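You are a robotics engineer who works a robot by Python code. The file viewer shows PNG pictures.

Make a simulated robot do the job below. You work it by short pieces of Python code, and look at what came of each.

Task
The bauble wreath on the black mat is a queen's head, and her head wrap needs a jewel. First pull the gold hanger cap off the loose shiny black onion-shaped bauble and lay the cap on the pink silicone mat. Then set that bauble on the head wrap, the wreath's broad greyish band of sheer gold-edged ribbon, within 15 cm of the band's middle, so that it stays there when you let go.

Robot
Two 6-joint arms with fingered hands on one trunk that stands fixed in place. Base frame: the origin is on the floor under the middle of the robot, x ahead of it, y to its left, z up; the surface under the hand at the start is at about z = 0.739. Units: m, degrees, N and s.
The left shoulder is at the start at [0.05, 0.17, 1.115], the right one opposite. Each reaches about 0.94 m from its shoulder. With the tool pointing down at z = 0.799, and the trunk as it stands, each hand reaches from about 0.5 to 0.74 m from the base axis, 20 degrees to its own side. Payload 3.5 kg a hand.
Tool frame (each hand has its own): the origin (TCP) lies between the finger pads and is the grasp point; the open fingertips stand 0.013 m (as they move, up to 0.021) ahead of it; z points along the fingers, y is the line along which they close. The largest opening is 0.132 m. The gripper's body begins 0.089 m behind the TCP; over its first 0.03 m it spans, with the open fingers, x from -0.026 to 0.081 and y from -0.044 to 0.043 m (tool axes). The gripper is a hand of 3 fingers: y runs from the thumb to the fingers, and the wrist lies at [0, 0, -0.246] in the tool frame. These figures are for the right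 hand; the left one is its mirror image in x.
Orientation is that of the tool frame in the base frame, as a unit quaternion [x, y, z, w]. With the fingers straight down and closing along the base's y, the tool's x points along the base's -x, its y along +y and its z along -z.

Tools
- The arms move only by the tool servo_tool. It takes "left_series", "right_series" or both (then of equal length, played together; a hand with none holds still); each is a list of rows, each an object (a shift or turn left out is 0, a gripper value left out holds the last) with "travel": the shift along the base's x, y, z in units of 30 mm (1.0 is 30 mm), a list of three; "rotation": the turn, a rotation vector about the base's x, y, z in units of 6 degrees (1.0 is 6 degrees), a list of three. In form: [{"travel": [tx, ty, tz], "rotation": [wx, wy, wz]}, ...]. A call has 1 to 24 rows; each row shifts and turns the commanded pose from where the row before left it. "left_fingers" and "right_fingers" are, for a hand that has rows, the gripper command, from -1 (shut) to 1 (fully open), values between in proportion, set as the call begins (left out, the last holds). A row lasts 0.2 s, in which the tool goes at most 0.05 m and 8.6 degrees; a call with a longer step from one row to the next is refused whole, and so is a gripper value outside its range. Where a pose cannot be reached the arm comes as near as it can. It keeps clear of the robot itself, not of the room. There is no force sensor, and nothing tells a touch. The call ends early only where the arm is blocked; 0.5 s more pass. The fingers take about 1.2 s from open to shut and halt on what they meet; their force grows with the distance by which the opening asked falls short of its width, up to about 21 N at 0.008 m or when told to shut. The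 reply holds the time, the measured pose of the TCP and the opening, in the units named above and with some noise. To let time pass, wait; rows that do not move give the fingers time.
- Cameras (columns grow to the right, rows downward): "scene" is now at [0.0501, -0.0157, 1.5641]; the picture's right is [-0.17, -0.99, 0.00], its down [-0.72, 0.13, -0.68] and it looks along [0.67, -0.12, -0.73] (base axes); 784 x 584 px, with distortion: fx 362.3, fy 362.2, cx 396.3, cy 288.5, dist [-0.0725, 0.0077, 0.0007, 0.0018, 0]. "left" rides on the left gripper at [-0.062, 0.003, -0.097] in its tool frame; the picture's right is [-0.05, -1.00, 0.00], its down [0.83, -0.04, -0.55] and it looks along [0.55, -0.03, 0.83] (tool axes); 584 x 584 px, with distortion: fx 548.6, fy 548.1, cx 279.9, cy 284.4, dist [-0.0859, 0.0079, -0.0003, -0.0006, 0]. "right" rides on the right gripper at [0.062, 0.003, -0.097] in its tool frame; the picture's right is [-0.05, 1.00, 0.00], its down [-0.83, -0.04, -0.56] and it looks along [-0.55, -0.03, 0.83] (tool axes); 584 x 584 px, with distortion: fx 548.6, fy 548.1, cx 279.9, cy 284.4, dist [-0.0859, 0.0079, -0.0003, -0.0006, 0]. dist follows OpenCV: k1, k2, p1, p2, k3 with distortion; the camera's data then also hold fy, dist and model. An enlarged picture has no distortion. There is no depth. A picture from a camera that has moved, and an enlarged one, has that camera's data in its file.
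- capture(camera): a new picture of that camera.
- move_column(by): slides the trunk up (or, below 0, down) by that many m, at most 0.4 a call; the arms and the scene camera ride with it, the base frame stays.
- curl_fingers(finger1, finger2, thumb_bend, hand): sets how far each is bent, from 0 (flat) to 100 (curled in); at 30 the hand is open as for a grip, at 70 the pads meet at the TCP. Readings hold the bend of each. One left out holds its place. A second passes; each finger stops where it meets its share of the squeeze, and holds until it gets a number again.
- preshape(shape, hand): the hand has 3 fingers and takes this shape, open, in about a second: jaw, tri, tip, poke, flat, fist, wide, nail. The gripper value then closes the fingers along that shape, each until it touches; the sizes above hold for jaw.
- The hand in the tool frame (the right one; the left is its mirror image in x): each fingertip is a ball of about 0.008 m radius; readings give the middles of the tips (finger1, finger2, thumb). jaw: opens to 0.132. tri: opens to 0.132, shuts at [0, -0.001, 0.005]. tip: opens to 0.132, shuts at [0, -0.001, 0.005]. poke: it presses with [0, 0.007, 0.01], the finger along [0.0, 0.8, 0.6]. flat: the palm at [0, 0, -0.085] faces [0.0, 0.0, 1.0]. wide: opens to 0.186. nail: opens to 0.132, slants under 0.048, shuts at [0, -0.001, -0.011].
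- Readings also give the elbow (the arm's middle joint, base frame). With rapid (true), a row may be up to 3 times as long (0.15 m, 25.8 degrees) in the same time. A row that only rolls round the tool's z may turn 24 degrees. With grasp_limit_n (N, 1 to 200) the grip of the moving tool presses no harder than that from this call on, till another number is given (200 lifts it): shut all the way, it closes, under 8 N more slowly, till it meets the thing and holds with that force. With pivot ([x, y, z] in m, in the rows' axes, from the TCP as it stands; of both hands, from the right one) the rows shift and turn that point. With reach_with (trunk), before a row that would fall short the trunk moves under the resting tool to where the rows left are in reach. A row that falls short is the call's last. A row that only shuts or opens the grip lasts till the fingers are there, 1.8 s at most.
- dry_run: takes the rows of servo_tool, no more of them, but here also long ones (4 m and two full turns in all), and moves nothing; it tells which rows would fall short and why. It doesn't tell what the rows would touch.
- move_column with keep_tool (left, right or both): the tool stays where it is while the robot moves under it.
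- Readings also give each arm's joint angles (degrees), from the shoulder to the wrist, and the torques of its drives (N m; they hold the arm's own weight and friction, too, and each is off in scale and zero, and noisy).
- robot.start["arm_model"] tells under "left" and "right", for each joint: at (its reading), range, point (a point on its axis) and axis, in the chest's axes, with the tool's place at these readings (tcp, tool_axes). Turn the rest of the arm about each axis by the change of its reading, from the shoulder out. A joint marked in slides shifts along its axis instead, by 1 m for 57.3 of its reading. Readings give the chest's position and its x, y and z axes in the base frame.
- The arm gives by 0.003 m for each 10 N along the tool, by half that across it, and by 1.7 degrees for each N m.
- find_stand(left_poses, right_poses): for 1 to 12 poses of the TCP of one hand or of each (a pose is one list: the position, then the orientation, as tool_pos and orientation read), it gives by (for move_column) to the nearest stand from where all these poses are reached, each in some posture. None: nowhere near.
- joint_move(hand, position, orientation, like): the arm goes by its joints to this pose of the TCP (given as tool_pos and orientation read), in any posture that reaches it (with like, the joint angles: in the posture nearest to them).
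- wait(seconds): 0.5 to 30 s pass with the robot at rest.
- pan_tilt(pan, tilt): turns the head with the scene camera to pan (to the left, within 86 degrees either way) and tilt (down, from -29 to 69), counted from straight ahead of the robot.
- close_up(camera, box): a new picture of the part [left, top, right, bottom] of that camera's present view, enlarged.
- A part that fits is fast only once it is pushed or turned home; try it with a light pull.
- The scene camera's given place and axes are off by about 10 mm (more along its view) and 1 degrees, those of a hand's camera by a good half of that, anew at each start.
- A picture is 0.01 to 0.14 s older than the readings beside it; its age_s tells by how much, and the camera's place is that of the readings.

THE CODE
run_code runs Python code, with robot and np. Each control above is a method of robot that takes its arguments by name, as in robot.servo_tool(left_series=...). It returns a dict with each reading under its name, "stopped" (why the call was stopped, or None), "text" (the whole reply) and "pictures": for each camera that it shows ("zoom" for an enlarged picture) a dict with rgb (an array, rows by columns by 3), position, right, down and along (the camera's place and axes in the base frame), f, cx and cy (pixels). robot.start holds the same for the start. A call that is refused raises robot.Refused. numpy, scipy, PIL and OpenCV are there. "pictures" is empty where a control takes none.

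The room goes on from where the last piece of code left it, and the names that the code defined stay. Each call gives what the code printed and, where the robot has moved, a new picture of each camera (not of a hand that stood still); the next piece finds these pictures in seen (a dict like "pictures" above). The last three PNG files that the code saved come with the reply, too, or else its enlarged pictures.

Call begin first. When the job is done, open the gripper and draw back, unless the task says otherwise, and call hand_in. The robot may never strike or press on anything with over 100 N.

Request:
begin()

```text
The code runs in /workdir/runs/start0.
time_s: 0.0
left_tool_pos: [0.6343, 0.2158, 1.0039]
left_orientation: [0.0, 1.0, 0.0, -0.002]
left_opening: 0.1318
left_shape: jaw
left_bend: [30.0, 30.0, 30.0]
left_fingertips: [[-0.012, 0.0745, 0.0049], [0.0118, 0.0736, 0.0053], [-0.0002, -0.075, 0.004]]
left_joint angles: [4.4, 103.1, 0.0, 10.4, 0.0, -103.1, 85.5]
left_joint torques: [0.16, 18.94, -0.21, 6.27, 0.17, 0.07, 0.02]
left_elbow: [0.5369, 0.2099, 1.2293]
right_tool_pos: [0.5767, -0.3782, 0.9657]
right_orientation: [0.0, 1.0, 0.0, -0.001]
right_opening: 0.1317
right_shape: jaw
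right_bend: [30.0, 30.0, 30.0]
right_fingertips: [[0.0122, 0.0731, 0.0052], [-0.012, 0.0738, 0.0053], [-0.0005, -0.0753, 0.0041]]
right_joint angles: [21.6, 99.8, 0.0, 8.8, 0.0, -99.8, -111.6]
right_joint torques: [0.76, 13.2, -0.54, 3.44, -0.07, -0.06, 0.19]
right_elbow: [0.4838, -0.3421, 1.1952]
trunk travel left (down, up): [-0.6, 0.11]
chest position: [0.0, 0.0005, 1.1139]
chest axes: [[1.0, -0.0002, -0.001], [0.0002, 1.0, 0.0002], [0.001, -0.0002, 1.0]]
head pan, tilt: [-9.9, 47.2]
at 0 s; pictures: scene, right, left
```

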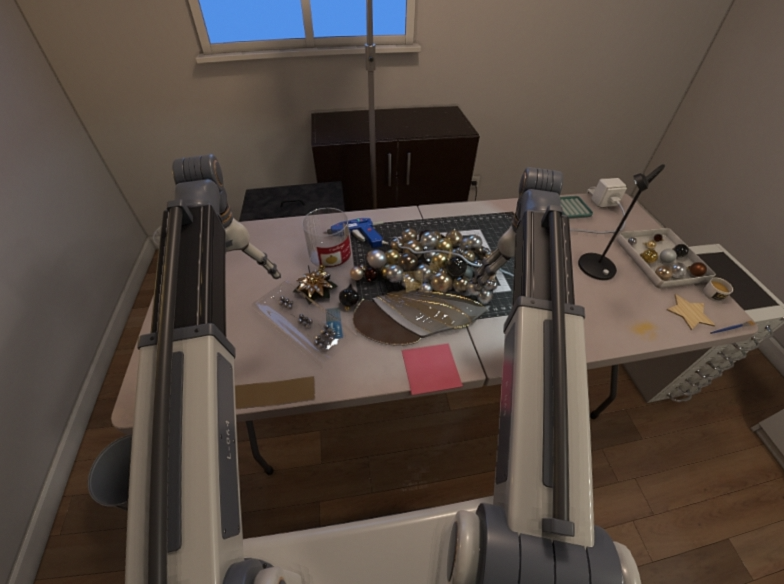

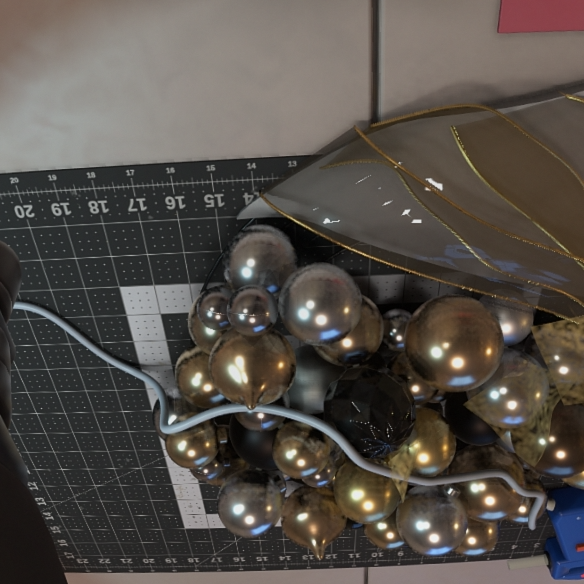

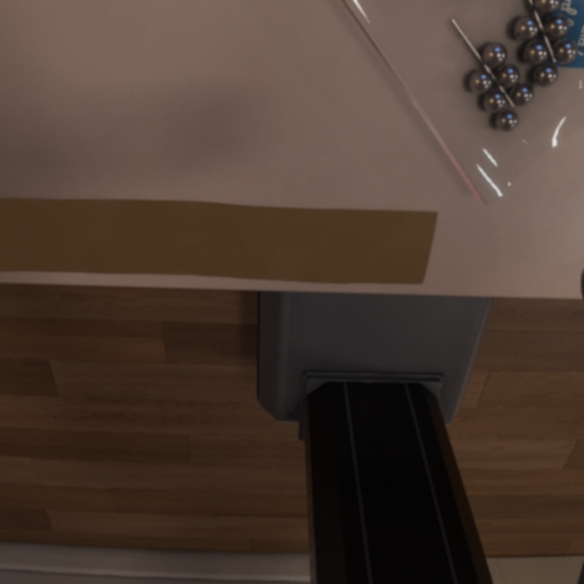

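```python
r=robot.close_up(camera="scene", box=[300,220,520,385])
r2=robot.close_up(camera="scene", box=[315,265,385,325])
print(r['text'])
print(robot.start['arm_model'])
print(robot.start.keys())
print({k:v for k,v in r['pictures']['zoom'].items() if k!='rgb'})
```

```text
3.50 times; it has an f, cx and cy of its own
{'left': {'at': [4.45, 103.09, 0.0, 10.39, 0.0, -103.09, 85.54], 'range': [[-107.0, 107.0], [38.0, 138.0], [0.0, 0.0], [0.0, 16.0], [-164.0, 164.0], [-115.0, 115.0], [-172.0, 172.0]], 'point': [[0.049, 0.1702, -0.1292], [0.0488, 0.1702, 0.0008], [0.3401, 0.1929, 0.069], [0.5356, 0.2081, 0.1148], [0.5356, 0.2081, 0.1148], [0.6327, 0.2157, 0.1376], [0.6328, 0.2157, 0.0726]], 'axis': [[-0.001, 0.0002, 1.0], [0.0776, -0.997, 0.0003], [0.0, 0.0, 0.0], [0.9708, 0.0756, 0.2275], [-0.9708, -0.0756, -0.2275], [0.0776, -0.997, 0.0002], [-0.0011, 0.0002, 1.0]], 'slides': [False, False, False, True, False, False, False], 'tcp': [0.633, 0.2157, -0.1088], 'tool_axes': [[-1.0, 0.0002, -0.0011], [0.0002, 1.0, -0.0002], [0.0011, -0.0002, -1.0]]}, 'right': {'at': [21.62, 99.83, 0.0, 8.81, 0.0, -99.83, -111.6], 'range': [[-107.0, 107.0], [38.0, 138.0], [0.0, 0.0], [0.0, 16.0], [-164.0, 164.0], [-115.0, 115.0], [-172.0, 172.0]], 'point': [[0.049, -0.1698, -0.1292], [0.0488, -0.1698, 0.0008], [0.3236, -0.2787, 0.0523], [0.4827, -0.3417, 0.0822], [0.4827, -0.3417, 0.0822], [0.5743, -0.378, 0.0993], [0.5743, -0.378, 0.0343]], 'axis': [[0.001, -0.0002, -1.0], [-0.3684, -0.9297, -0.0002], [0.0, 0.0, 0.0], [0.9158, -0.363, 0.1717], [0.9158, -0.363, 0.1717], [-0.3684, -0.9297, -0.0001], [0.001, -0.0003, -1.0]], 'slides': [False, False, False, True, False, False, False], 'tcp': [0.5745, -0.3781, -0.147], 'tool_axes': [[-1.0, 0.0003, -0.001], [0.0003, 1.0, -0.0003], [0.001, -0.0003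, -1.0]]}}
dict_keys(['stopped', 'text', 'time_s', 'left_tool_pos', 'left_orientation', 'left_opening', 'left_shape', 'left_bend', 'left_fingertips', 'left_joint angles', 'left_joint torques', 'left_elbow', 'right_tool_pos', 'right_orientation', 'right_opening', 'right_shape', 'right_bend', 'right_fingertips', 'right_joint angles', 'right_joint torques', 'right_elbow', 'trunk travel left (down, up)', 'chest position', 'chest axes', 'head pan, tilt', 'pictures', 'arm_model'])
{'position': array([ 0.0501, -0.0157,  1.5641]), 'right': array([-0.1717, -0.9852,  0.    ]), 'down': array([-0.7233,  0.126 , -0.679 ]), 'along': array([ 0.6689, -0.1165, -0.7342]), 'f': 1269.3, 'cx': 343.5, 'cy': 242.6, 'age_s': 0.047}
at 0 s; pictures: 002_zoom.png, 003_zoom.png
```

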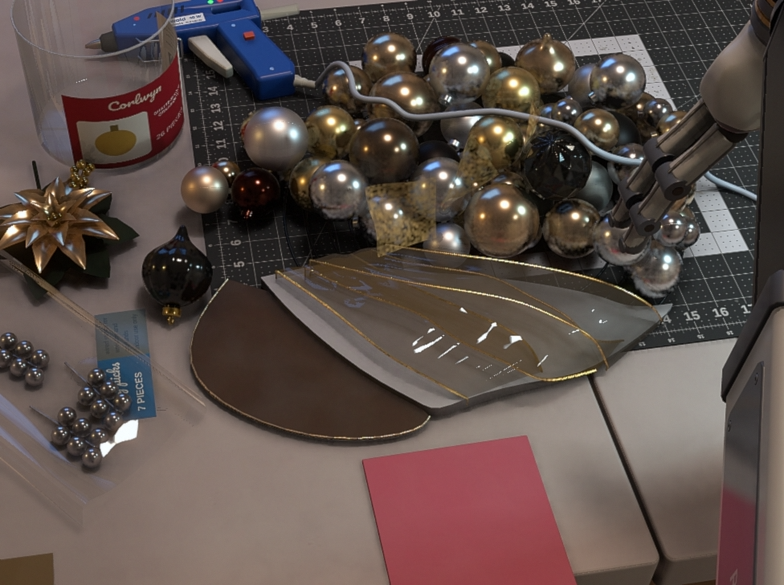

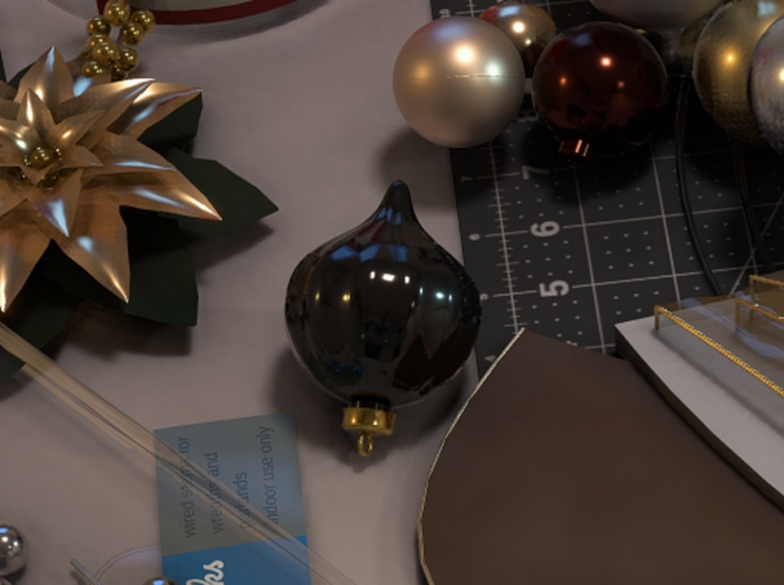

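```python
import cv2, time
from scipy.spatial.transform import Rotation as R
from PIL import Image
np.set_printoptions(precision=4,suppress=True)
S0=robot.start['pictures']
for k,p in S0.items(): print(k,{a:b for a,b in p.items() if a!='rgb'})
def ray(p,u,v):
    f=p['f']; fy=p.get('fy',f)
    if p.get('dist') is not None:
        K=np.array([[f,0,p['cx']],[0,fy,p['cy']],[0,0,1.]])
        x,y=cv2.undistortPoints(np.array([[[u,v]]],float),K,np.array(p['dist'],float))[0,0]
    else: x,y=(u-p['cx'])/f,(v-p['cy'])/fy
    d=x*np.array(p['right'])+y*np.array(p['down'])+np.array(p['along'])
    return np.array(p['position']),d/np.linalg.norm(d)
def onz(p,u,v,z):
    o,d=ray(p,u,v); return o+d*(z-o[2])/d[2]
def proj(p,X):
    q=np.array(X)-np.array(p['position'])
    c=np.array([q@p['right'],q@p['down'],q@p['along']])
    f=p['f']; K=np.array([[f,0,p['cx']],[0,p.get('fy',f),p['cy']],[0,0,1.]])
    d=np.array(p['dist'],float) if p.get('dist') is not None else np.zeros(5)
    return cv2.projectPoints(c[None],np.zeros(3),np.zeros(3),K,d)[0][0,0]
def tri(obs):
    A=np.zeros((3,3));b=np.zeros(3)
    rs=[ray(*o) for o in obs]
    for o,d in rs:
        M=np.eye(3)-np.outer(d,d);A+=M;b+=M@o
    X=np.linalg.solve(A,b)
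    return X,[float(np.linalg.norm(np.cross(X-o,d))) for o,d in rs]
z1=r['pictures']['zoom'];z2=r2['pictures']['zoom']
print('ball',onz(z2,383,310,0.765),'left',onz(z2,286,310,0.765),'right',onz(z2,481,310,0.765))
print('tip',onz(z2,398,180,0.765),'cap',onz(z2,368,418,0.76),'loop',onz(z2,365,450,0.76))
for n,uv in dict(m1=(362,460),m2=(527,436),band1=(263,276),band2=(435,408),band3=(671,306),band4=(590,372),bandm=(470,320)).items(): print(n,onz(z1,*uv,0.745))
for uv in [(402,349),(448,343),(461,386),(411,394)]: print(onz(S0['scene'],*uv,0.74))
```

```text
scene {'position': array([ 0.0501, -0.0157,  1.5641]), 'right': array([-0.1717, -0.9852,  0.    ]), 'down': array([-0.7233,  0.126 , -0.679 ]), 'along': array([ 0.6689, -0.1165, -0.7342]), 'f': 362.3, 'cx': 396.3, 'cy': 288.5, 'fy': 362.2, 'dist': array([-0.0725,  0.0077,  0.0007,  0.0018,  0.    ]), 'model': 'radial', 'age_s': 0.047}
right {'position': array([ 0.5147, -0.3748,  1.0633]), 'right': array([ 0.053 ,  0.9986, -0.0021]), 'down': array([ 0.8312, -0.043 ,  0.5544]), 'along': array([ 0.5535, -0.0312, -0.8322]), 'f': 548.6, 'cx': 279.9, 'cy': 284.4, 'fy': 548.1, 'dist': array([-0.0859,  0.0079, -0.0003, -0.0006,  0.    ]), 'model': 'radial', 'age_s': 0.046}
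left {'position': array([0.6965, 0.2179, 1.0995]), 'right': array([ 0.0524, -0.9987, -0.0005]), 'down': array([-0.8299, -0.0439,  0.5562]), 'along': array([-0.5554, -0.0287, -0.8311]), 'f': 548.6, 'cx': 279.9, 'cy': 284.4, 'fy': 548.1, 'dist': array([-0.0859,  0.0079, -0.0003, -0.0006,  0.    ]), 'model': 'radial', 'age_s': 0.051}
ball [0.7691 0.0008 0.765 ] left [0.7742 0.0298 0.765 ] right [ 0.764  -0.0285  0.765 ]
tip [ 0.8228 -0.0084  0.765 ] cap [0.7316 0.0089 0.76  ] loop [0.7195 0.0107 0.76  ]
m1 [ 0.5726 -0.1209  0.745 ]
m2 [ 0.5721 -0.2501  0.745 ]
band1 [ 0.7698 -0.0709  0.745 ]
band2 [ 0.6099 -0.1861  0.745 ]
band3 [ 0.6776 -0.4043  0.745 ]
band4 [ 0.6229 -0.3164  0.745 ]
bandm [ 0.6919 -0.2343  0.745 ]
[ 0.58   -0.1235  0.74  ]
[ 0.5774 -0.2505  0.74  ]
[ 0.447  -0.2484  0.74  ]
[ 0.4476 -0.1214  0.74  ]
at 0 s; pictures: none, as the robot has not moved
```

```python
state=dict(robot.start)
def upd(r):
    for k,v in r.items():
        if k not in('pictures','text'): state[k]=v
    if r.get('stopped'): print('STOPPED:',r['stopped'])
    return r
def pose(h): return np.array(state[h+'_tool_pos']),R.from_quat(state[h+'_orientation'])
def rows_to(p0,R0,p1,R1,step=0.03,astep=6.0,n=None):
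    dp=np.array(p1)-p0; dr=np.degrees((R1*R0.inv()).as_rotvec())
    if n is None: n=max(1,int(np.ceil(max(np.linalg.norm(dp)/step,np.linalg.norm(dr)/astep))))
    return [dict(travel=list(map(float,dp/n/0.03)),rotation=list(map(float,dr/n/6))) for _ in range(n)]
def show(h):
    p,Q=pose(h); print(h,'pos',p,'z',Q.as_matrix()[:,2],'y',Q.as_matrix()[:,1],'open',state[h+'_opening'],'q',state[h+'_joint angles'],'t',state['time_s'])
def go(h,p1,R1=None,step=0.03,astep=6.0,fingers=None,dry=False,**kw):
    p0,R0=pose(h)
    if R1 is None: R1=R0
    rows=rows_to(p0,R0,p1,R1,step,astep)
    if dry:
        rows=rows_to(p0,R0,p1,R1,n=min(24,len(rows)))
        r=robot.dry_run(**{h+'_series':rows}); print(r['text']); return r
    for i in range(0,len(rows),24):
        a={h+'_series':rows[i:i+24]}
        if fingers is not None: a[h+'_fingers']=fingers
        r=upd(robot.servo_tool(**a,**kw))
        if r.get('stopped'): break
    show(h)
    return r
DOWN=R.from_quat([0,1,0,0])
def ori(yaw=0,tilt=0,roll=0):
    # tool down, leaned so that the fingers point forward by tilt, heading yaw, rolled about its own z
    return R.from_euler('z',yaw,degrees=True)*R.from_euler('y',-tilt,degrees=True)*DOWN*R.from_euler('z',roll,degrees=True)
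print(ori(-11,25).as_matrix())
go('left',[0.76,0.005,0.93],ori(-11,25),dry=True)
```

```text
[[-0.8897  0.1908  0.4149]
 [ 0.1729  0.9816 -0.0806]
 [-0.4226  0.     -0.9063]]
every row is in reach
left fingertips at the last pose, as now bent (base frame): [[0.787, 0.075, 0.932], [0.766, 0.079, 0.921], [0.747, -0.069, 0.927]]
at 0 s; pictures: scene
```

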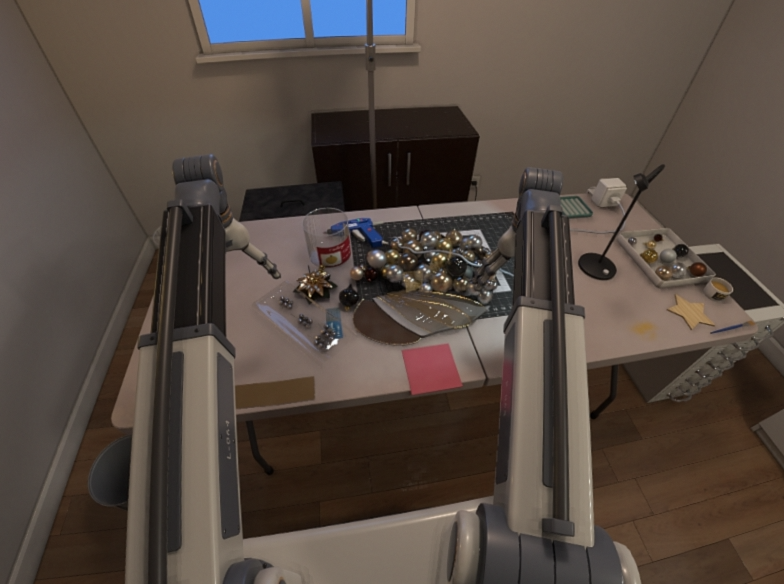

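```python
r=go('left',[0.76,0.005,0.93],ori(-11,25))
print(r['text'])
L1=r['pictures']['left']
```

```text
left pos [0.7598 0.0027 0.9281] z [ 0.414  -0.0808 -0.9067] y [ 0.1898  0.9818 -0.0008] open 0.1318 q [-13.6, 93.5, 0.0, 11.8, -1.2, -68.5, 92.8] t 2.4
time_s: 2.4
left_tool_pos: [0.7598, 0.0027, 0.9281]
left_orientation: [0.093, 0.972, -0.021, 0.215]
left_opening: 0.1318
left_shape: jaw
left_bend: [30.0, 30.0, 30.0]
left_fingertips: [[-0.012, 0.0745, 0.0049], [0.0118, 0.0736, 0.0053], [-0.0002, -0.075, 0.004]]
left_joint angles: [-13.6, 93.5, 0.0, 11.8, -1.2, -68.5, 92.8]
left_joint torques: [-0.3, 20.31, -0.05, 1.31, 0.16, 0.67, 0.05]
left_elbow: [0.5599, 0.0465, 1.1456]
right_tool_pos: [0.5767, -0.3784, 0.9658]
right_orientation: [0.0, 1.0, 0.0, -0.001]
right_opening: 0.1317
right_shape: jaw
right_bend: [30.0, 30.0, 30.0]
right_fingertips: [[0.0122, 0.0731, 0.0052], [-0.012, 0.0738, 0.0053], [-0.0005, -0.0753, 0.0041]]
right_joint angles: [21.6, 99.8, 0.0, 8.8, 0.0, -99.9, -111.6]
right_joint torques: [0.87, 13.02, -0.51, 3.82, -0.03, -0.07, 0.18]
right_elbow: [0.4838, -0.3421, 1.1952]
left joints allow a turn about the tool's z of: [260.0, -80.0]
trunk travel left (down, up): [-0.6, 0.11]
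chest position: [0.0, 0.0002, 1.1139]
chest axes: [[1.0, 0.0, -0.0011], [0.0, 1.0, 0.0004], [0.0011, -0.0004, 1.0]]
head pan, tilt: [-9.9, 47.2]
Traceback (most recent call last):
  File "code4", line 3, in <module>
    L1=r['pictures']['left']
       ~~~~~~~~~~~~~^^^^^^^^
KeyError: 'left'
at 2 s; pictures: scene, left
```

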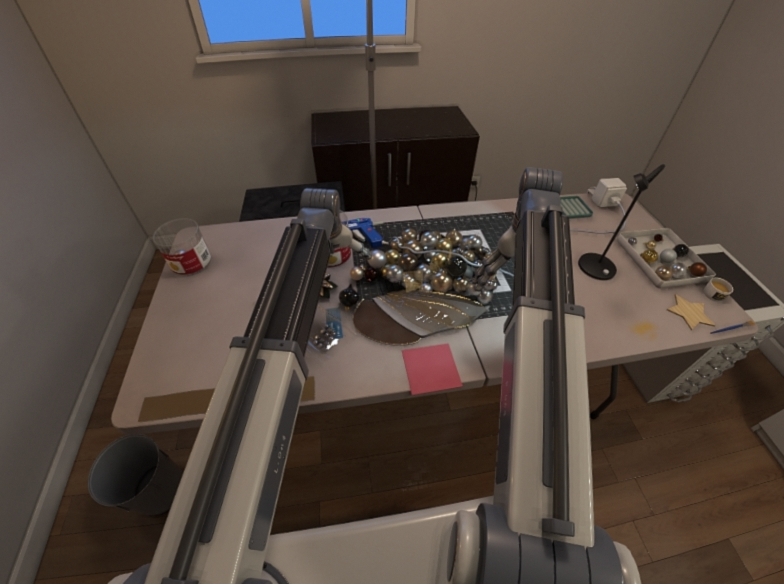

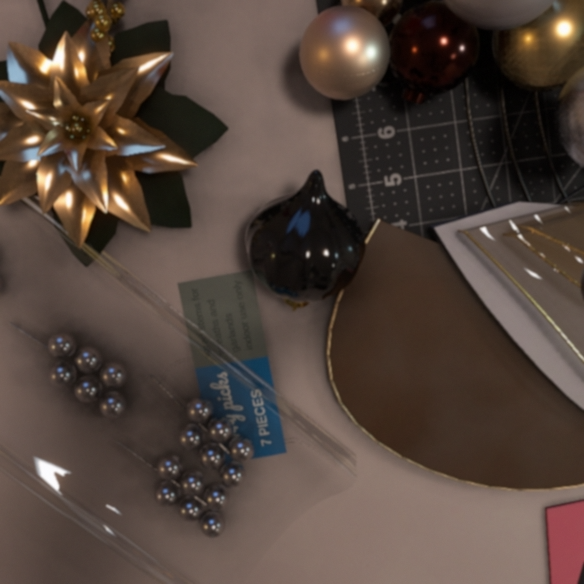

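```python
L1=seen['left']
def zoom(cam,box): return robot.close_up(camera=cam,box=box)['pictures']['zoom']
def cap(cam): return upd(robot.capture(camera=cam))['pictures'][cam]
Z1=zoom('left',[225,155,385,315])
go('left',[0.70,0.015,0.90],ori(-11,45))
L2=cap('left')
print(proj(L2,[0.765,0,0.765]))
u,v=proj(L2,[0.765,0,0.765])
Z2=zoom('left',[int(u-95),int(max(0,v-95)),int(u+95),int(max(0,v-95)+190)])
```

```text
left pos [0.6986 0.0169 0.9033] z [ 0.6947 -0.1317 -0.7072] y [ 0.1856  0.9826 -0.0007] open 0.1318 q [-14.0, 85.7, 0.0, 4.2, -3.2, -40.7, 94.7] t 4.3
[283.0125 194.4086]
at 4 s; pictures: scene, left, 008_zoom.png, 011_zoom.png
```

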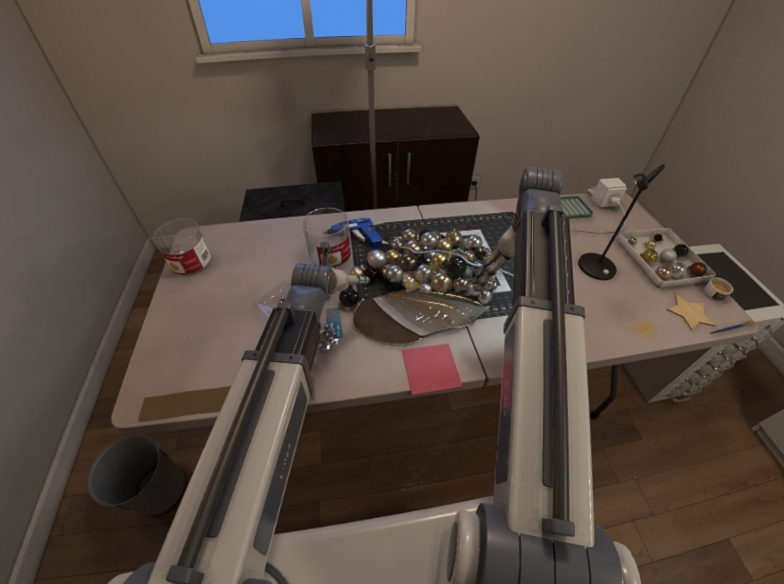

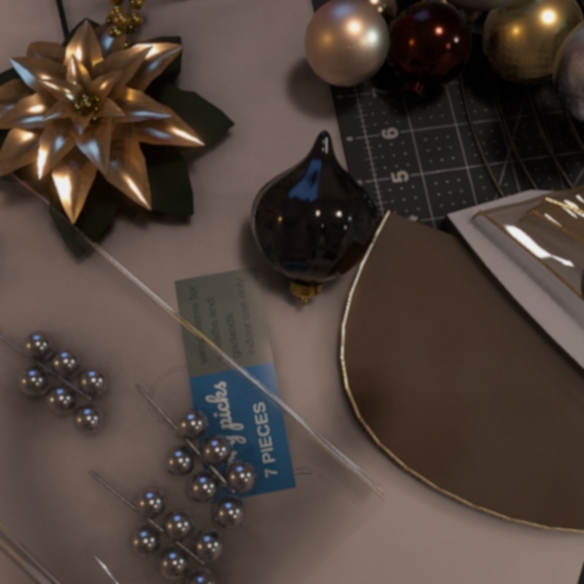

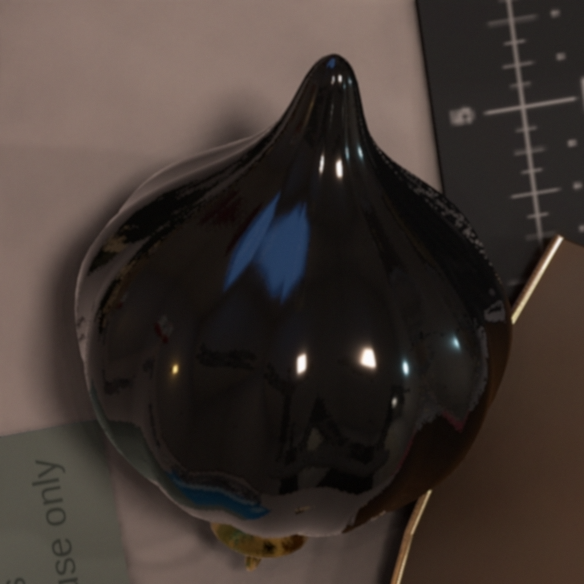

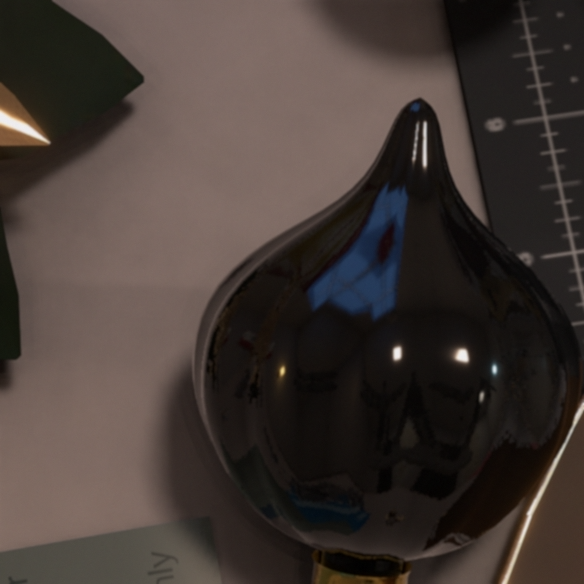

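```python
Z3=zoom('left',[255,230,355,330])
print('tip',tri([(Z1,334,58),(Z2,419,101)]))
print('tip+scene',tri([(Z1,334,58),(Z2,419,101),(z2,398,181)]))
print('ctr',tri([(Z1,294,330),(Z2,388,375)]))
print('ctr+scene',tri([(Z1,294,330),(Z2,388,375),(z2,383,310)]))
print('tag corner',tri([(L1,179,283),(L2,175,281)]),tri([(L1,286,452),(L2,296,488)]))
print('face corner',tri([(L1,378,220),(L2,389,211)]))
print('band corner',tri([(L1,434,227),(L2,447,215)]))
print('leaf',tri([(L1,228,128),(L2,234,124)]),tri([(L1,191,227),(L2,193,214)]))
print('loop',tri([(Z1,251,568),(L2,302,305)]))
print('scene tag',onz(z2,153,430,0.74),'face',onz(z2,523,328,0.745))
print(Z1['f'],Z2['f'])
```

```text
tip (array([ 0.783 , -0.0209,  0.7897]), [0.00037998296937463, 0.00037998296937459097])
tip+scene (array([ 0.7792, -0.0152,  0.8076]), [0.005350944214846688, 0.004784327511717718, 0.006552658915965773])
ctr (array([ 0.7484, -0.0126,  0.7701]), [0.0003760237755448922, 0.00037602377554486803])
ctr+scene (array([ 0.747 , -0.007 ,  0.7881]), [0.005731663575725617, 0.004551900316120581, 0.007400576089174035])
tag corner (array([0.7353, 0.058 , 0.7424]), [0.0006003938183559393, 0.0006003938183559533]) (array([0.6268, 0.0136, 0.7405]), [0.000389085959140246, 0.0003890859591402871])
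face corner (array([ 0.7542, -0.0539,  0.7502]), [5.6715376937303475e-05, 5.6715376937306476e-05])
band corner (array([ 0.7468, -0.082 ,  0.7546]), [0.000266716068481023, 0.000266716068480996])
leaf (array([0.8124, 0.0176, 0.7504]), [0.00023247875364204584, 0.00023247875364202841]) (array([0.7649, 0.0443, 0.7544]), [0.00024637661238367044, 0.00024637661238367364])
loop (array([ 0.7125, -0.0023,  0.7515]), [0.000542951513717971, 0.0005429515137179783])
scene tag [0.755  0.0741 0.74  ] face [ 0.7722 -0.0409  0.745 ]
1986.8 1663.2
at 4 s; pictures: 013_zoom.png
```

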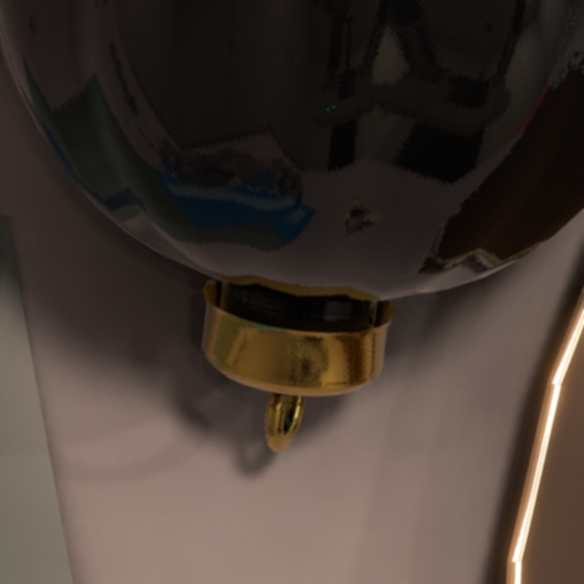

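```python
views={'left':[],'right':[]}
def snap(h):
    p=cap(h); P,Q=pose(h); d=dict(p); d['tp']=P; d['tR']=Q; views[h].append(d); return d
def look_pose(h,target,Q,dist):
    # TCP position for which the hand camera looks at target from dist
    s=-1 if h=='left' else 1
    c=np.array([s*0.062,0.003,-0.097]); a=np.array([-s*0.55,-0.03,0.83]); a/=np.linalg.norm(a)
    return np.array(target)-Q.apply(c+a*dist)
snap('left')
T=[0.745,-0.03,0.75]
for (y,t,ro,d) in [(-11,30,0,0.27),(-11,20,50,0.30),(-11,20,100,0.30),(-11,25,170,0.32),(-11,20,-55,0.30)]:
    Q=ori(y,t,ro); p=look_pose('left',T,Q,d); print(p)
    rr=robot.find_stand(left_poses=[list(map(float,p))+list(map(float,Q.as_quat()))]); print(rr['text'])
```

```text
[ 0.7572 -0.0271  0.9044]
by: 0.0
[ 0.745  -0.1069  0.9181]
by: None
[ 0.6629 -0.1191  0.8896]
by: 0.0
[ 0.5701 -0.023   0.8565]
by: 0.0
[0.7608 0.0569 0.9124]
by: 0.0
at 4 s; pictures: scene
```

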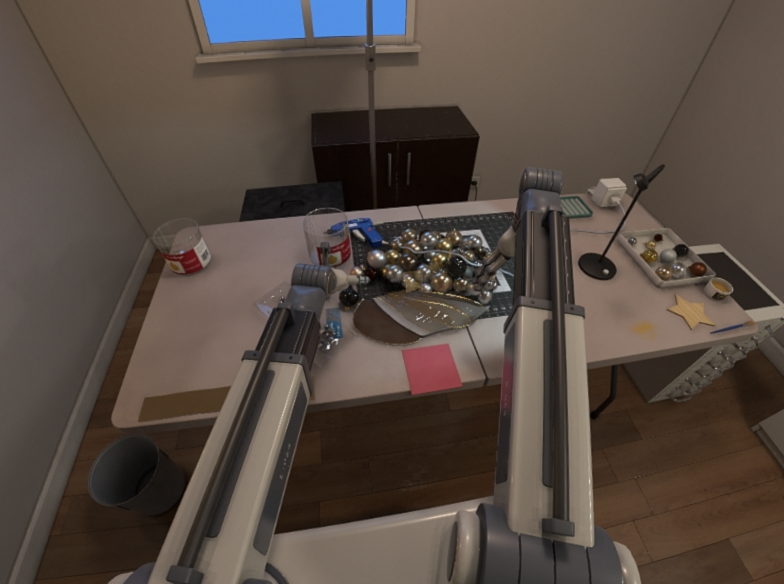

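```python
def save_grid(ims,name,cols=3):
    h,w=ims[0].shape[:2]; rows=(len(ims)+cols-1)//cols
    G=np.zeros((rows*h,cols*w,3),np.uint8)
    for i,m in enumerate(ims): G[(i//cols)*h:(i//cols)*h+m.shape[0],(i%cols)*w:(i%cols)*w+m.shape[1]]=m
    Image.fromarray(G).save(name)
for (y,t,ro,d) in [(-11,20,-55,0.30),(-11,30,0,0.27),(-11,28,50,0.30),(-11,20,100,0.31),(-11,15,165,0.34)]:
    Q=ori(y,t,ro); p=look_pose('left',T,Q,d)
    rr=go('left',p,Q,astep=8)
    if rr['stopped']: break
    snap('left')
save_grid([v['rgb'] for v in views['left']],'grid.png')
```

```text
left pos [0.7617 0.0576 0.9124] z [ 0.3345 -0.061  -0.9404] y [-0.6441  0.7137 -0.2754] open 0.1318 q [-8.8, 92.7, 0.0, 12.4, 0.6, -72.6, 142.5] t 6.2
left pos [ 0.7572 -0.0277  0.9028] z [ 0.4887 -0.106  -0.866 ] y [ 0.1962  0.9805 -0.0094] open 0.1318 q [-16.2, 90.3, 0.0, 11.0, -2.3, -60.3, 95.6] t 8.1
left pos [ 0.7207 -0.1022  0.9196] z [ 0.4635 -0.0889 -0.8816] y [0.7862 0.5002 0.3629] open 0.1318 q [-24.2, 92.2, 0.0, 10.9, -7.0, -64.7, 54.7] t 10.1
left pos [ 0.6598 -0.1235  0.8981] z [ 0.3389 -0.066  -0.9385] y [ 0.8735 -0.3485  0.3399] open 0.1318 q [-27.8, 91.5, 0.0, 10.0, -6.0, -72.2, 7.7] t 12.0
left pos [ 0.5761 -0.0383  0.898 ] z [ 0.2555 -0.0465 -0.9657] y [ 0.0622 -0.996   0.0644] open 0.1318 q [-23.0, 92.5, 0.0, 4.8, -3.3, -77.8, -62.6] t 14.7
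at 15 s; pictures: scene, left, grid.png
```

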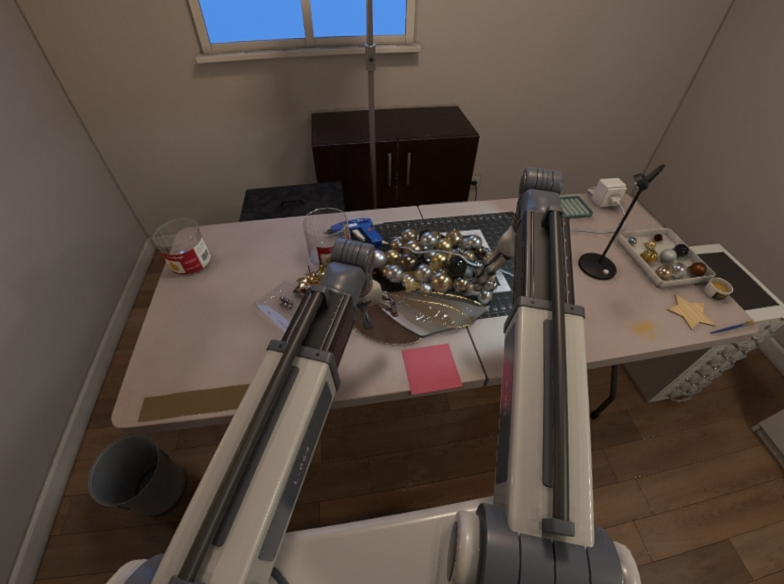

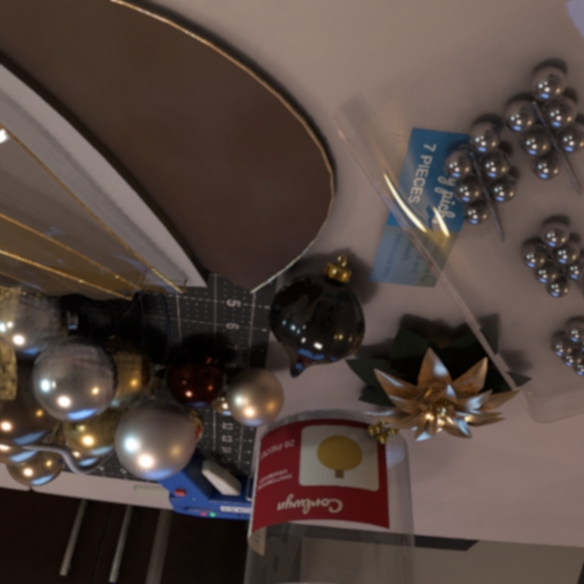

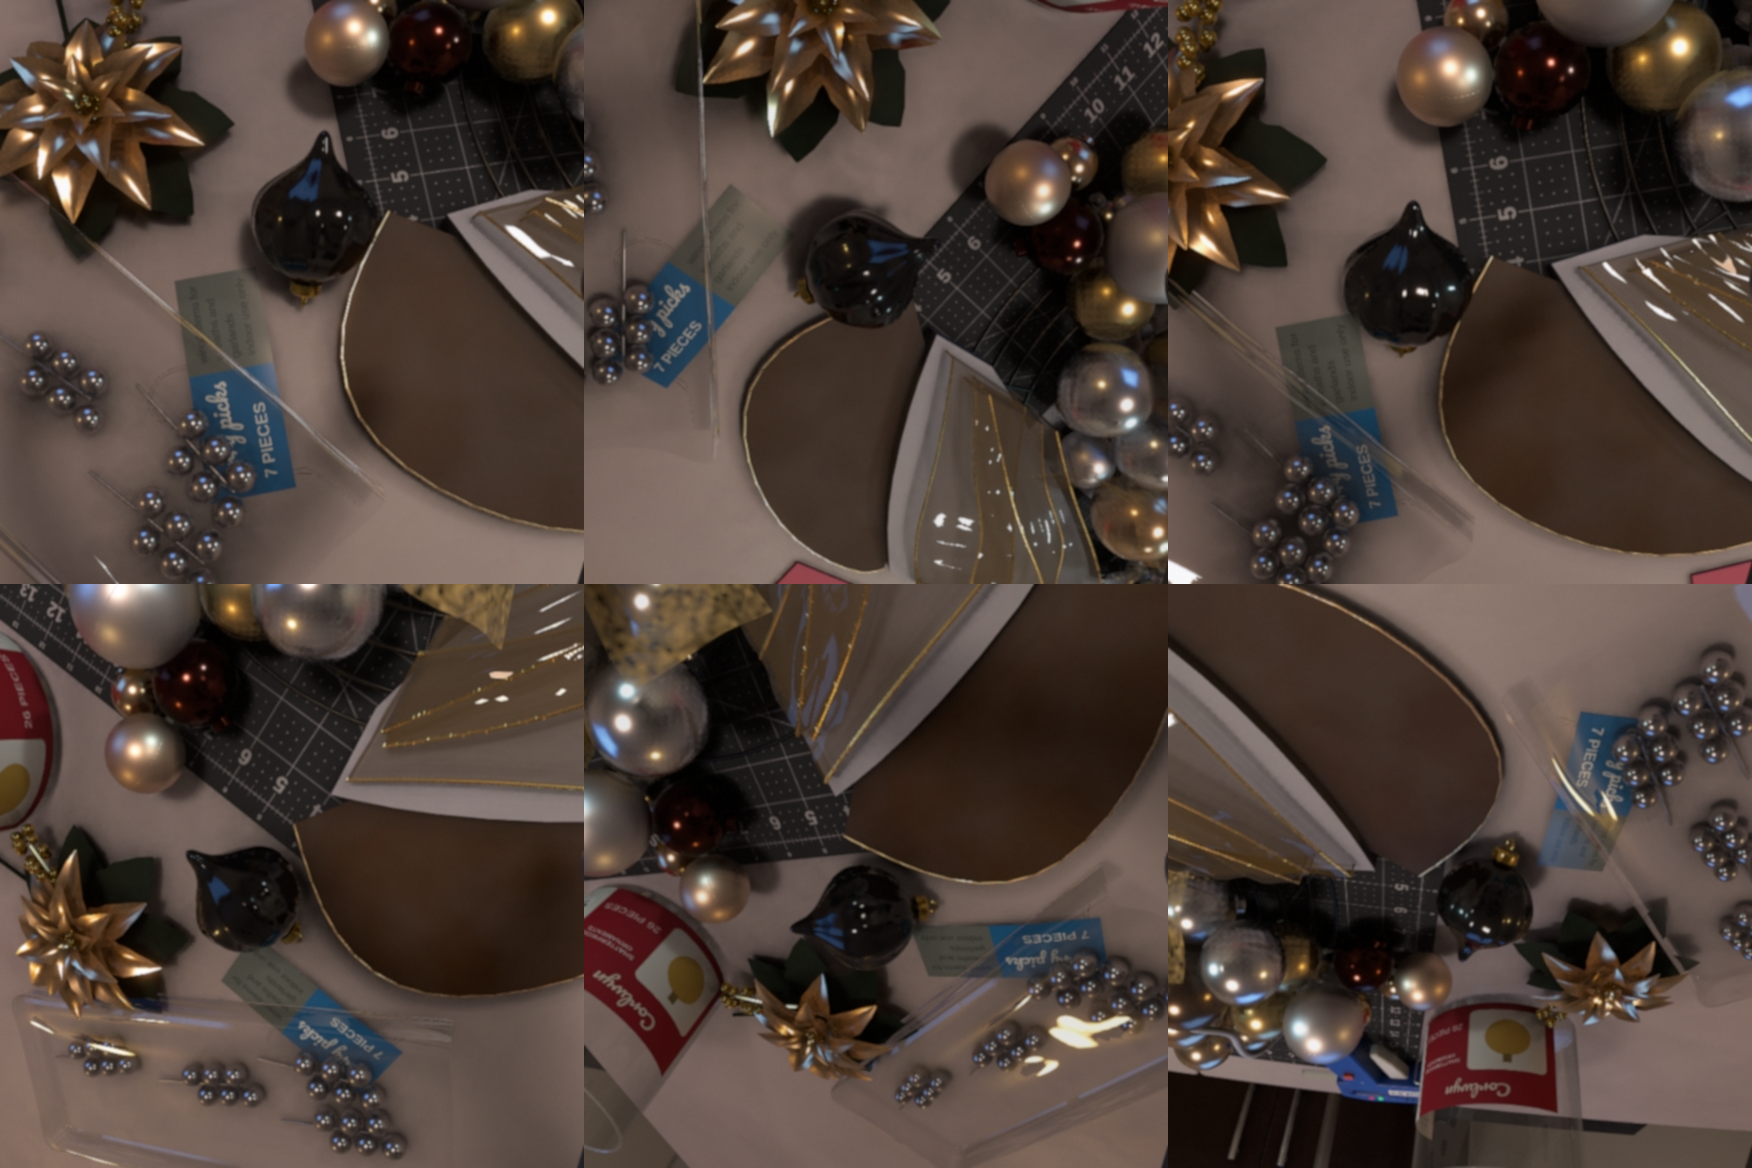

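```python
from scipy.optimize import least_squares
def corr(p,c):
    # c: rotation (rad) and shift (m) in the camera's own axes
    M=np.array([p['right'],p['down'],p['along']]).T
    U,_,Vt=np.linalg.svd(M); M=U@Vt
    M2=M@R.from_rotvec(c[:3]).as_matrix()
    q=dict(p); q['right'],q['down'],q['along']=M2.T; q['position']=np.array(p['position'])+M@c[3:6]
    return q
def bundle(V,obs,sig=1.5,psig=(0.0015,0.0004)):
    names=list(obs); X0=[tri([(V[i],*uv) for i,uv in obs[n].items()])[0] for n in names]
    nv=len(V)
    def res(x):
        c=x[:6]; pv=x[6:6+6*nv].reshape(nv,6); X=x[6+6*nv:].reshape(-1,3)
        W=[corr(v,c+pv[i]) for i,v in enumerate(V)]
        e=[]
        for n,P in zip(names,X):
            for i,uv in obs[n].items(): e+=list((proj(W[i],P)-uv)/sig)
        e+=list(c[:3]/0.012)+list(c[3:]/0.006)+list((pv[:,:3]/psig[0]).ravel())+list((pv[:,3:]/psig[1]).ravel())
        return np.array(e)
    s=least_squares(res,np.r_[np.zeros(6+6*nv),np.ravel(X0)],loss='soft_l1',x_scale=0.01)
    cov=np.linalg.inv(s.jac.T@s.jac); sd=np.sqrt(np.diag(cov))
    print('rms',np.sqrt(np.mean(s.fun**2)),'c deg',np.degrees(s.x[:3]),'mm',s.x[3:6]*1e3,'sd',np.degrees(sd[:3]),sd[3:6]*1e3)
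    X=s.x[6+6*nv:].reshape(-1,3)
    for n,P,d in zip(names,X,sd[6+6*nv:].reshape(-1,3)): print(n,P,d)
    return s.x[:6],dict(zip(names,X))
obsL=dict(A={0:(175,281),1:(148,184),2:(108,327),3:(222,395),4:(335,391),5:(425,286)},
C={0:(296,488),1:(84,388),2:(229,516),3:(402,468),4:(516,334),5:(412,128)},
face={0:(389,211),2:(324,257),3:(294,241),4:(261,252),5:(253,291)},
band={0:(447,215),1:(354,336),2:(384,265),3:(333,211),4:(252,211),5:(205,286)},
pearl={0:(347,43),1:(444,182),2:(277,76),3:(145,169),4:(131,305),5:(255,397)},
tip={0:(324,132),1:(353,244),2:(245,202),3:(189,268),4:(209,342),5:(296,375)},
ball={0:(314,223),1:(278,269),2:(240,287),3:(246,315),4:(276,333),5:(317,320)},
cap={0:(304,290),3:(292,350),4:(340,323),5:(339,272)},
six={0:(390,133),1:(390,243),2:(330,163),3:(245,173),4:(191,238)})
cL,XL=bundle(views['left'],obsL)
ax=XL['tip']-XL['cap']; print(np.linalg.norm(ax),np.degrees(np.arctan2(ax[1],ax[0])),np.degrees(np.arcsin(ax[2]/np.linalg.norm(ax))))
```

```text
rms 0.8856096649113474 c deg [-0.0255 -0.3623  0.3439] mm [-0.9471 -1.7543  0.655 ] sd [0.3153 0.3935 0.5791] [2.1233 1.9488 5.0284]
A [0.7388 0.0605 0.7372] [0.0016 0.0014 0.0022]
C [0.6289 0.0159 0.7386] [0.0022 0.0013 0.0023]
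face [ 0.7566 -0.0531  0.7451] [0.0011 0.0007 0.0024]
band [ 0.7484 -0.0812  0.7521] [0.0011 0.0009 0.0023]
pearl [ 0.8395 -0.0421  0.7729] [0.0016 0.0014 0.0024]
tip [ 0.7857 -0.0199  0.7846] [0.0012 0.0009 0.0024]
ball [ 0.7506 -0.0107  0.7657] [0.0012 0.0007 0.0023]
cap [ 0.7216 -0.0029  0.7491] [0.0014 0.0008 0.0027]
six [ 0.8027 -0.0645  0.7395] [0.0013 0.001  0.0023]
0.07518646214055658 -14.868086920307135 28.123538729839563
at 15 s; pictures: none, as the robot has not moved
```

```python
go('left',[0.60,0.10,0.95],ori(-5,15,80),astep=8)
go('left',[0.66,0.20,0.95],ori(0,20,0),astep=8)
T=[0.68,-0.23,0.76]
plan=[(-5,25,0,0.33),(-5,10,0,0.33),(-5,10,60,0.33),(-5,10,-60,0.33),(-5,25,-120,0.33),(-5,30,-180,0.33),(-5,25,120,0.33)]
for (y,t,ro,d) in plan:
    Q=ori(y,t,ro); p=look_pose('right',T,Q,d); 
    rr=robot.find_stand(right_poses=[list(map(float,p))+list(map(float,Q.as_quat()))]); print(y,t,ro,p,rr['text'])
rr=go('right',pose('right')[0]); print(rr['text'])
```

```text
left pos [0.6017 0.1011 0.9494] z [ 0.2579 -0.0231 -0.9659] y [0.9623 0.0956 0.2546] open 0.1318 q [-7.5, 98.6, 0.0, 4.4, -0.4, -83.5, 12.7] t 17.6
left pos [0.6598 0.1971 0.9516] z [ 0.3445 -0.0016 -0.9388] y [-0.0016  1.     -0.0023] open 0.1318 q [3.1, 97.5, 0.0, 6.2, 1.1, -77.3, 87.0] t 20.1
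-5 25 0 [ 0.4972 -0.207   0.8705] by: -0.3
-5 10 0 [ 0.5319 -0.2101  0.9144] by: 0.0
-5 10 60 [ 0.6055 -0.1155  0.9259] by: 0.0
-5 10 -60 [ 0.5756 -0.3219  0.9238] by: 0.0
-5 25 -120 [ 0.6445 -0.3349  0.9441] by: 0.0
-5 30 -180 [ 0.6945 -0.2382  0.9742] by: 0.0
-5 25 120 [ 0.6735 -0.1284  0.9492] by: 0.0
right pos [ 0.5759 -0.3788  0.9668] z [-0.002  0.    -1.   ] y [0. 1. 0.] open 0.1317 q [21.7, 100.0, 0.0, 8.8, 0.0, -100.1, -111.6] t 21.1
time_s: 21.1
left_tool_pos: [0.6596, 0.1969, 0.9517]
left_orientation: [0.001, 0.985, 0.001, 0.175]
left_opening: 0.1318
left_shape: jaw
left_bend: [30.0, 30.0, 30.0]
left_fingertips: [[-0.012, 0.0745, 0.0049], [0.0118, 0.0736, 0.0053], [-0.0002, -0.075, 0.004]]
left_joint angles: [3.1, 97.4, 0.0, 6.2, 1.0, -77.3, 86.8]
left_joint torques: [-0.02, 16.81, -0.02, 2.56, 0.14, 0.66, 0.07]
left_elbow: [0.4732, 0.1919, 1.1712]
right_tool_pos: [0.5759, -0.3788, 0.9668]
right_orientation: [0.0, 1.0, 0.0, -0.001]
right_opening: 0.1317
right_shape: jaw
right_bend: [30.0, 30.0, 30.0]
right_fingertips: [[0.0122, 0.0731, 0.0052], [-0.012, 0.0738, 0.0053], [-0.0005, -0.0753, 0.0041]]
right_joint angles: [21.7, 100.0, 0.0, 8.8, 0.0, -100.1, -111.6]
right_joint torques: [0.86, 13.46, -0.56, 4.1, -0.05, -0.14, 0.16]
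right_elbow: [0.4834, -0.3421, 1.198]
right joints allow a turn about the tool's z of: [280.0, -60.0]
trunk travel left (down, up): [-0.6, 0.11]
chest position: [-0.0001, 0.0005, 1.1139]
chest axes: [[1.0, 0.0, -0.001], [0.0, 1.0, 0.0002], [0.001, -0.0002, 1.0]]
head pan, tilt: [-9.9, 47.2]
at 21 s; pictures: scene, left
```

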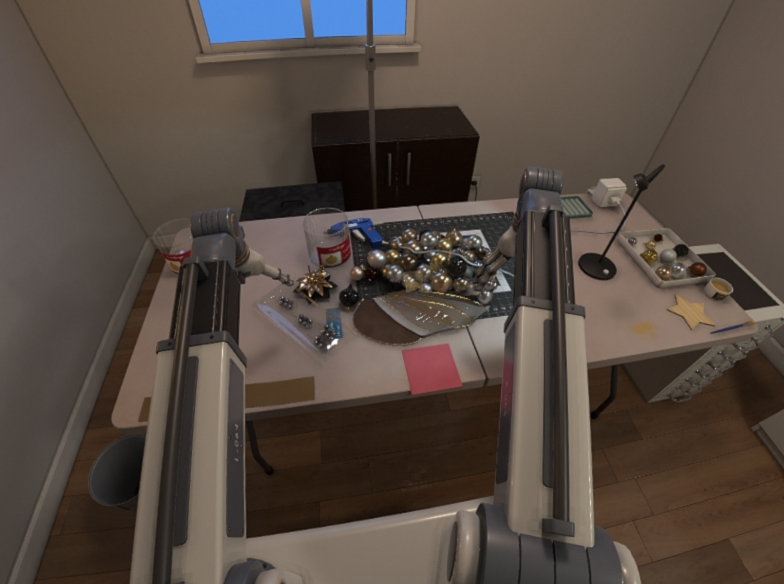

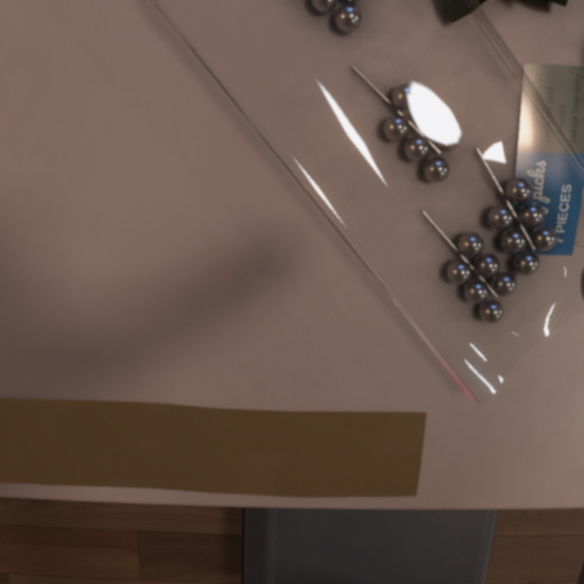

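```python
plan=[(-5,10,-55,0.35),(-5,10,0,0.35),(-5,10,60,0.35),(-5,25,120,0.34),(-5,30,180,0.33),(-5,25,235,0.35)]
for (y,t,ro,d) in plan:
    Q=ori(y,t,ro); p=look_pose('right',T,Q,d)
    rr=go('right',p,Q,astep=8)
    if rr['stopped']: break
    snap('right')
save_grid([v['rgb'] for v in views['right']],'grid.png')
```

```text
right pos [ 0.5573 -0.323   0.9372] z [ 0.1725 -0.0163 -0.9849] y [-0.7536  0.6417 -0.1426] open 0.1317 q [17.7, 97.7, 0.0, 4.1, 2.1, -88.0, -157.6] t 23.0
right pos [ 0.5186 -0.2079  0.9282] z [ 0.1727 -0.0178 -0.9848] y [ 0.0905  0.9959 -0.0021] open 0.1317 q [4.6, 97.6, 0.0, 0.6, -0.2, -87.6, -89.4] t 24.9
right pos [ 0.5987 -0.1043  0.9429] z [ 0.1794 -0.0149 -0.9837] y [0.8914 0.4255 0.1562] open 0.1317 q [-7.9, 98.0, 0.0, 5.3, -2.4, -87.8, -17.3] t 27.5
right pos [ 0.6723 -0.1228  0.9565] z [ 0.4206 -0.0351 -0.9066] y [ 0.7365 -0.5703  0.3637] open 0.1317 q [-6.1, 97.3, 0.0, 6.0, -4.8, -72.7, 41.8] t 29.7
right pos [ 0.6937 -0.2393  0.9748] z [ 0.4955 -0.0438 -0.8675] y [-0.0834 -0.9965  0.0026] open 0.1317 q [6.4, 98.1, 0.0, 6.3, 0.8, -68.2, 88.2] t 31.7
right pos [ 0.6531 -0.3398  0.9659] z [ 0.4198 -0.0343 -0.907 ] y [-0.7886 -0.5084 -0.3458] open 0.1317 q [17.9, 98.2, 0.0, 6.2, 5.7, -73.9, 131.5] t 34.1
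at 34 s; pictures: scene, right, grid.png
```

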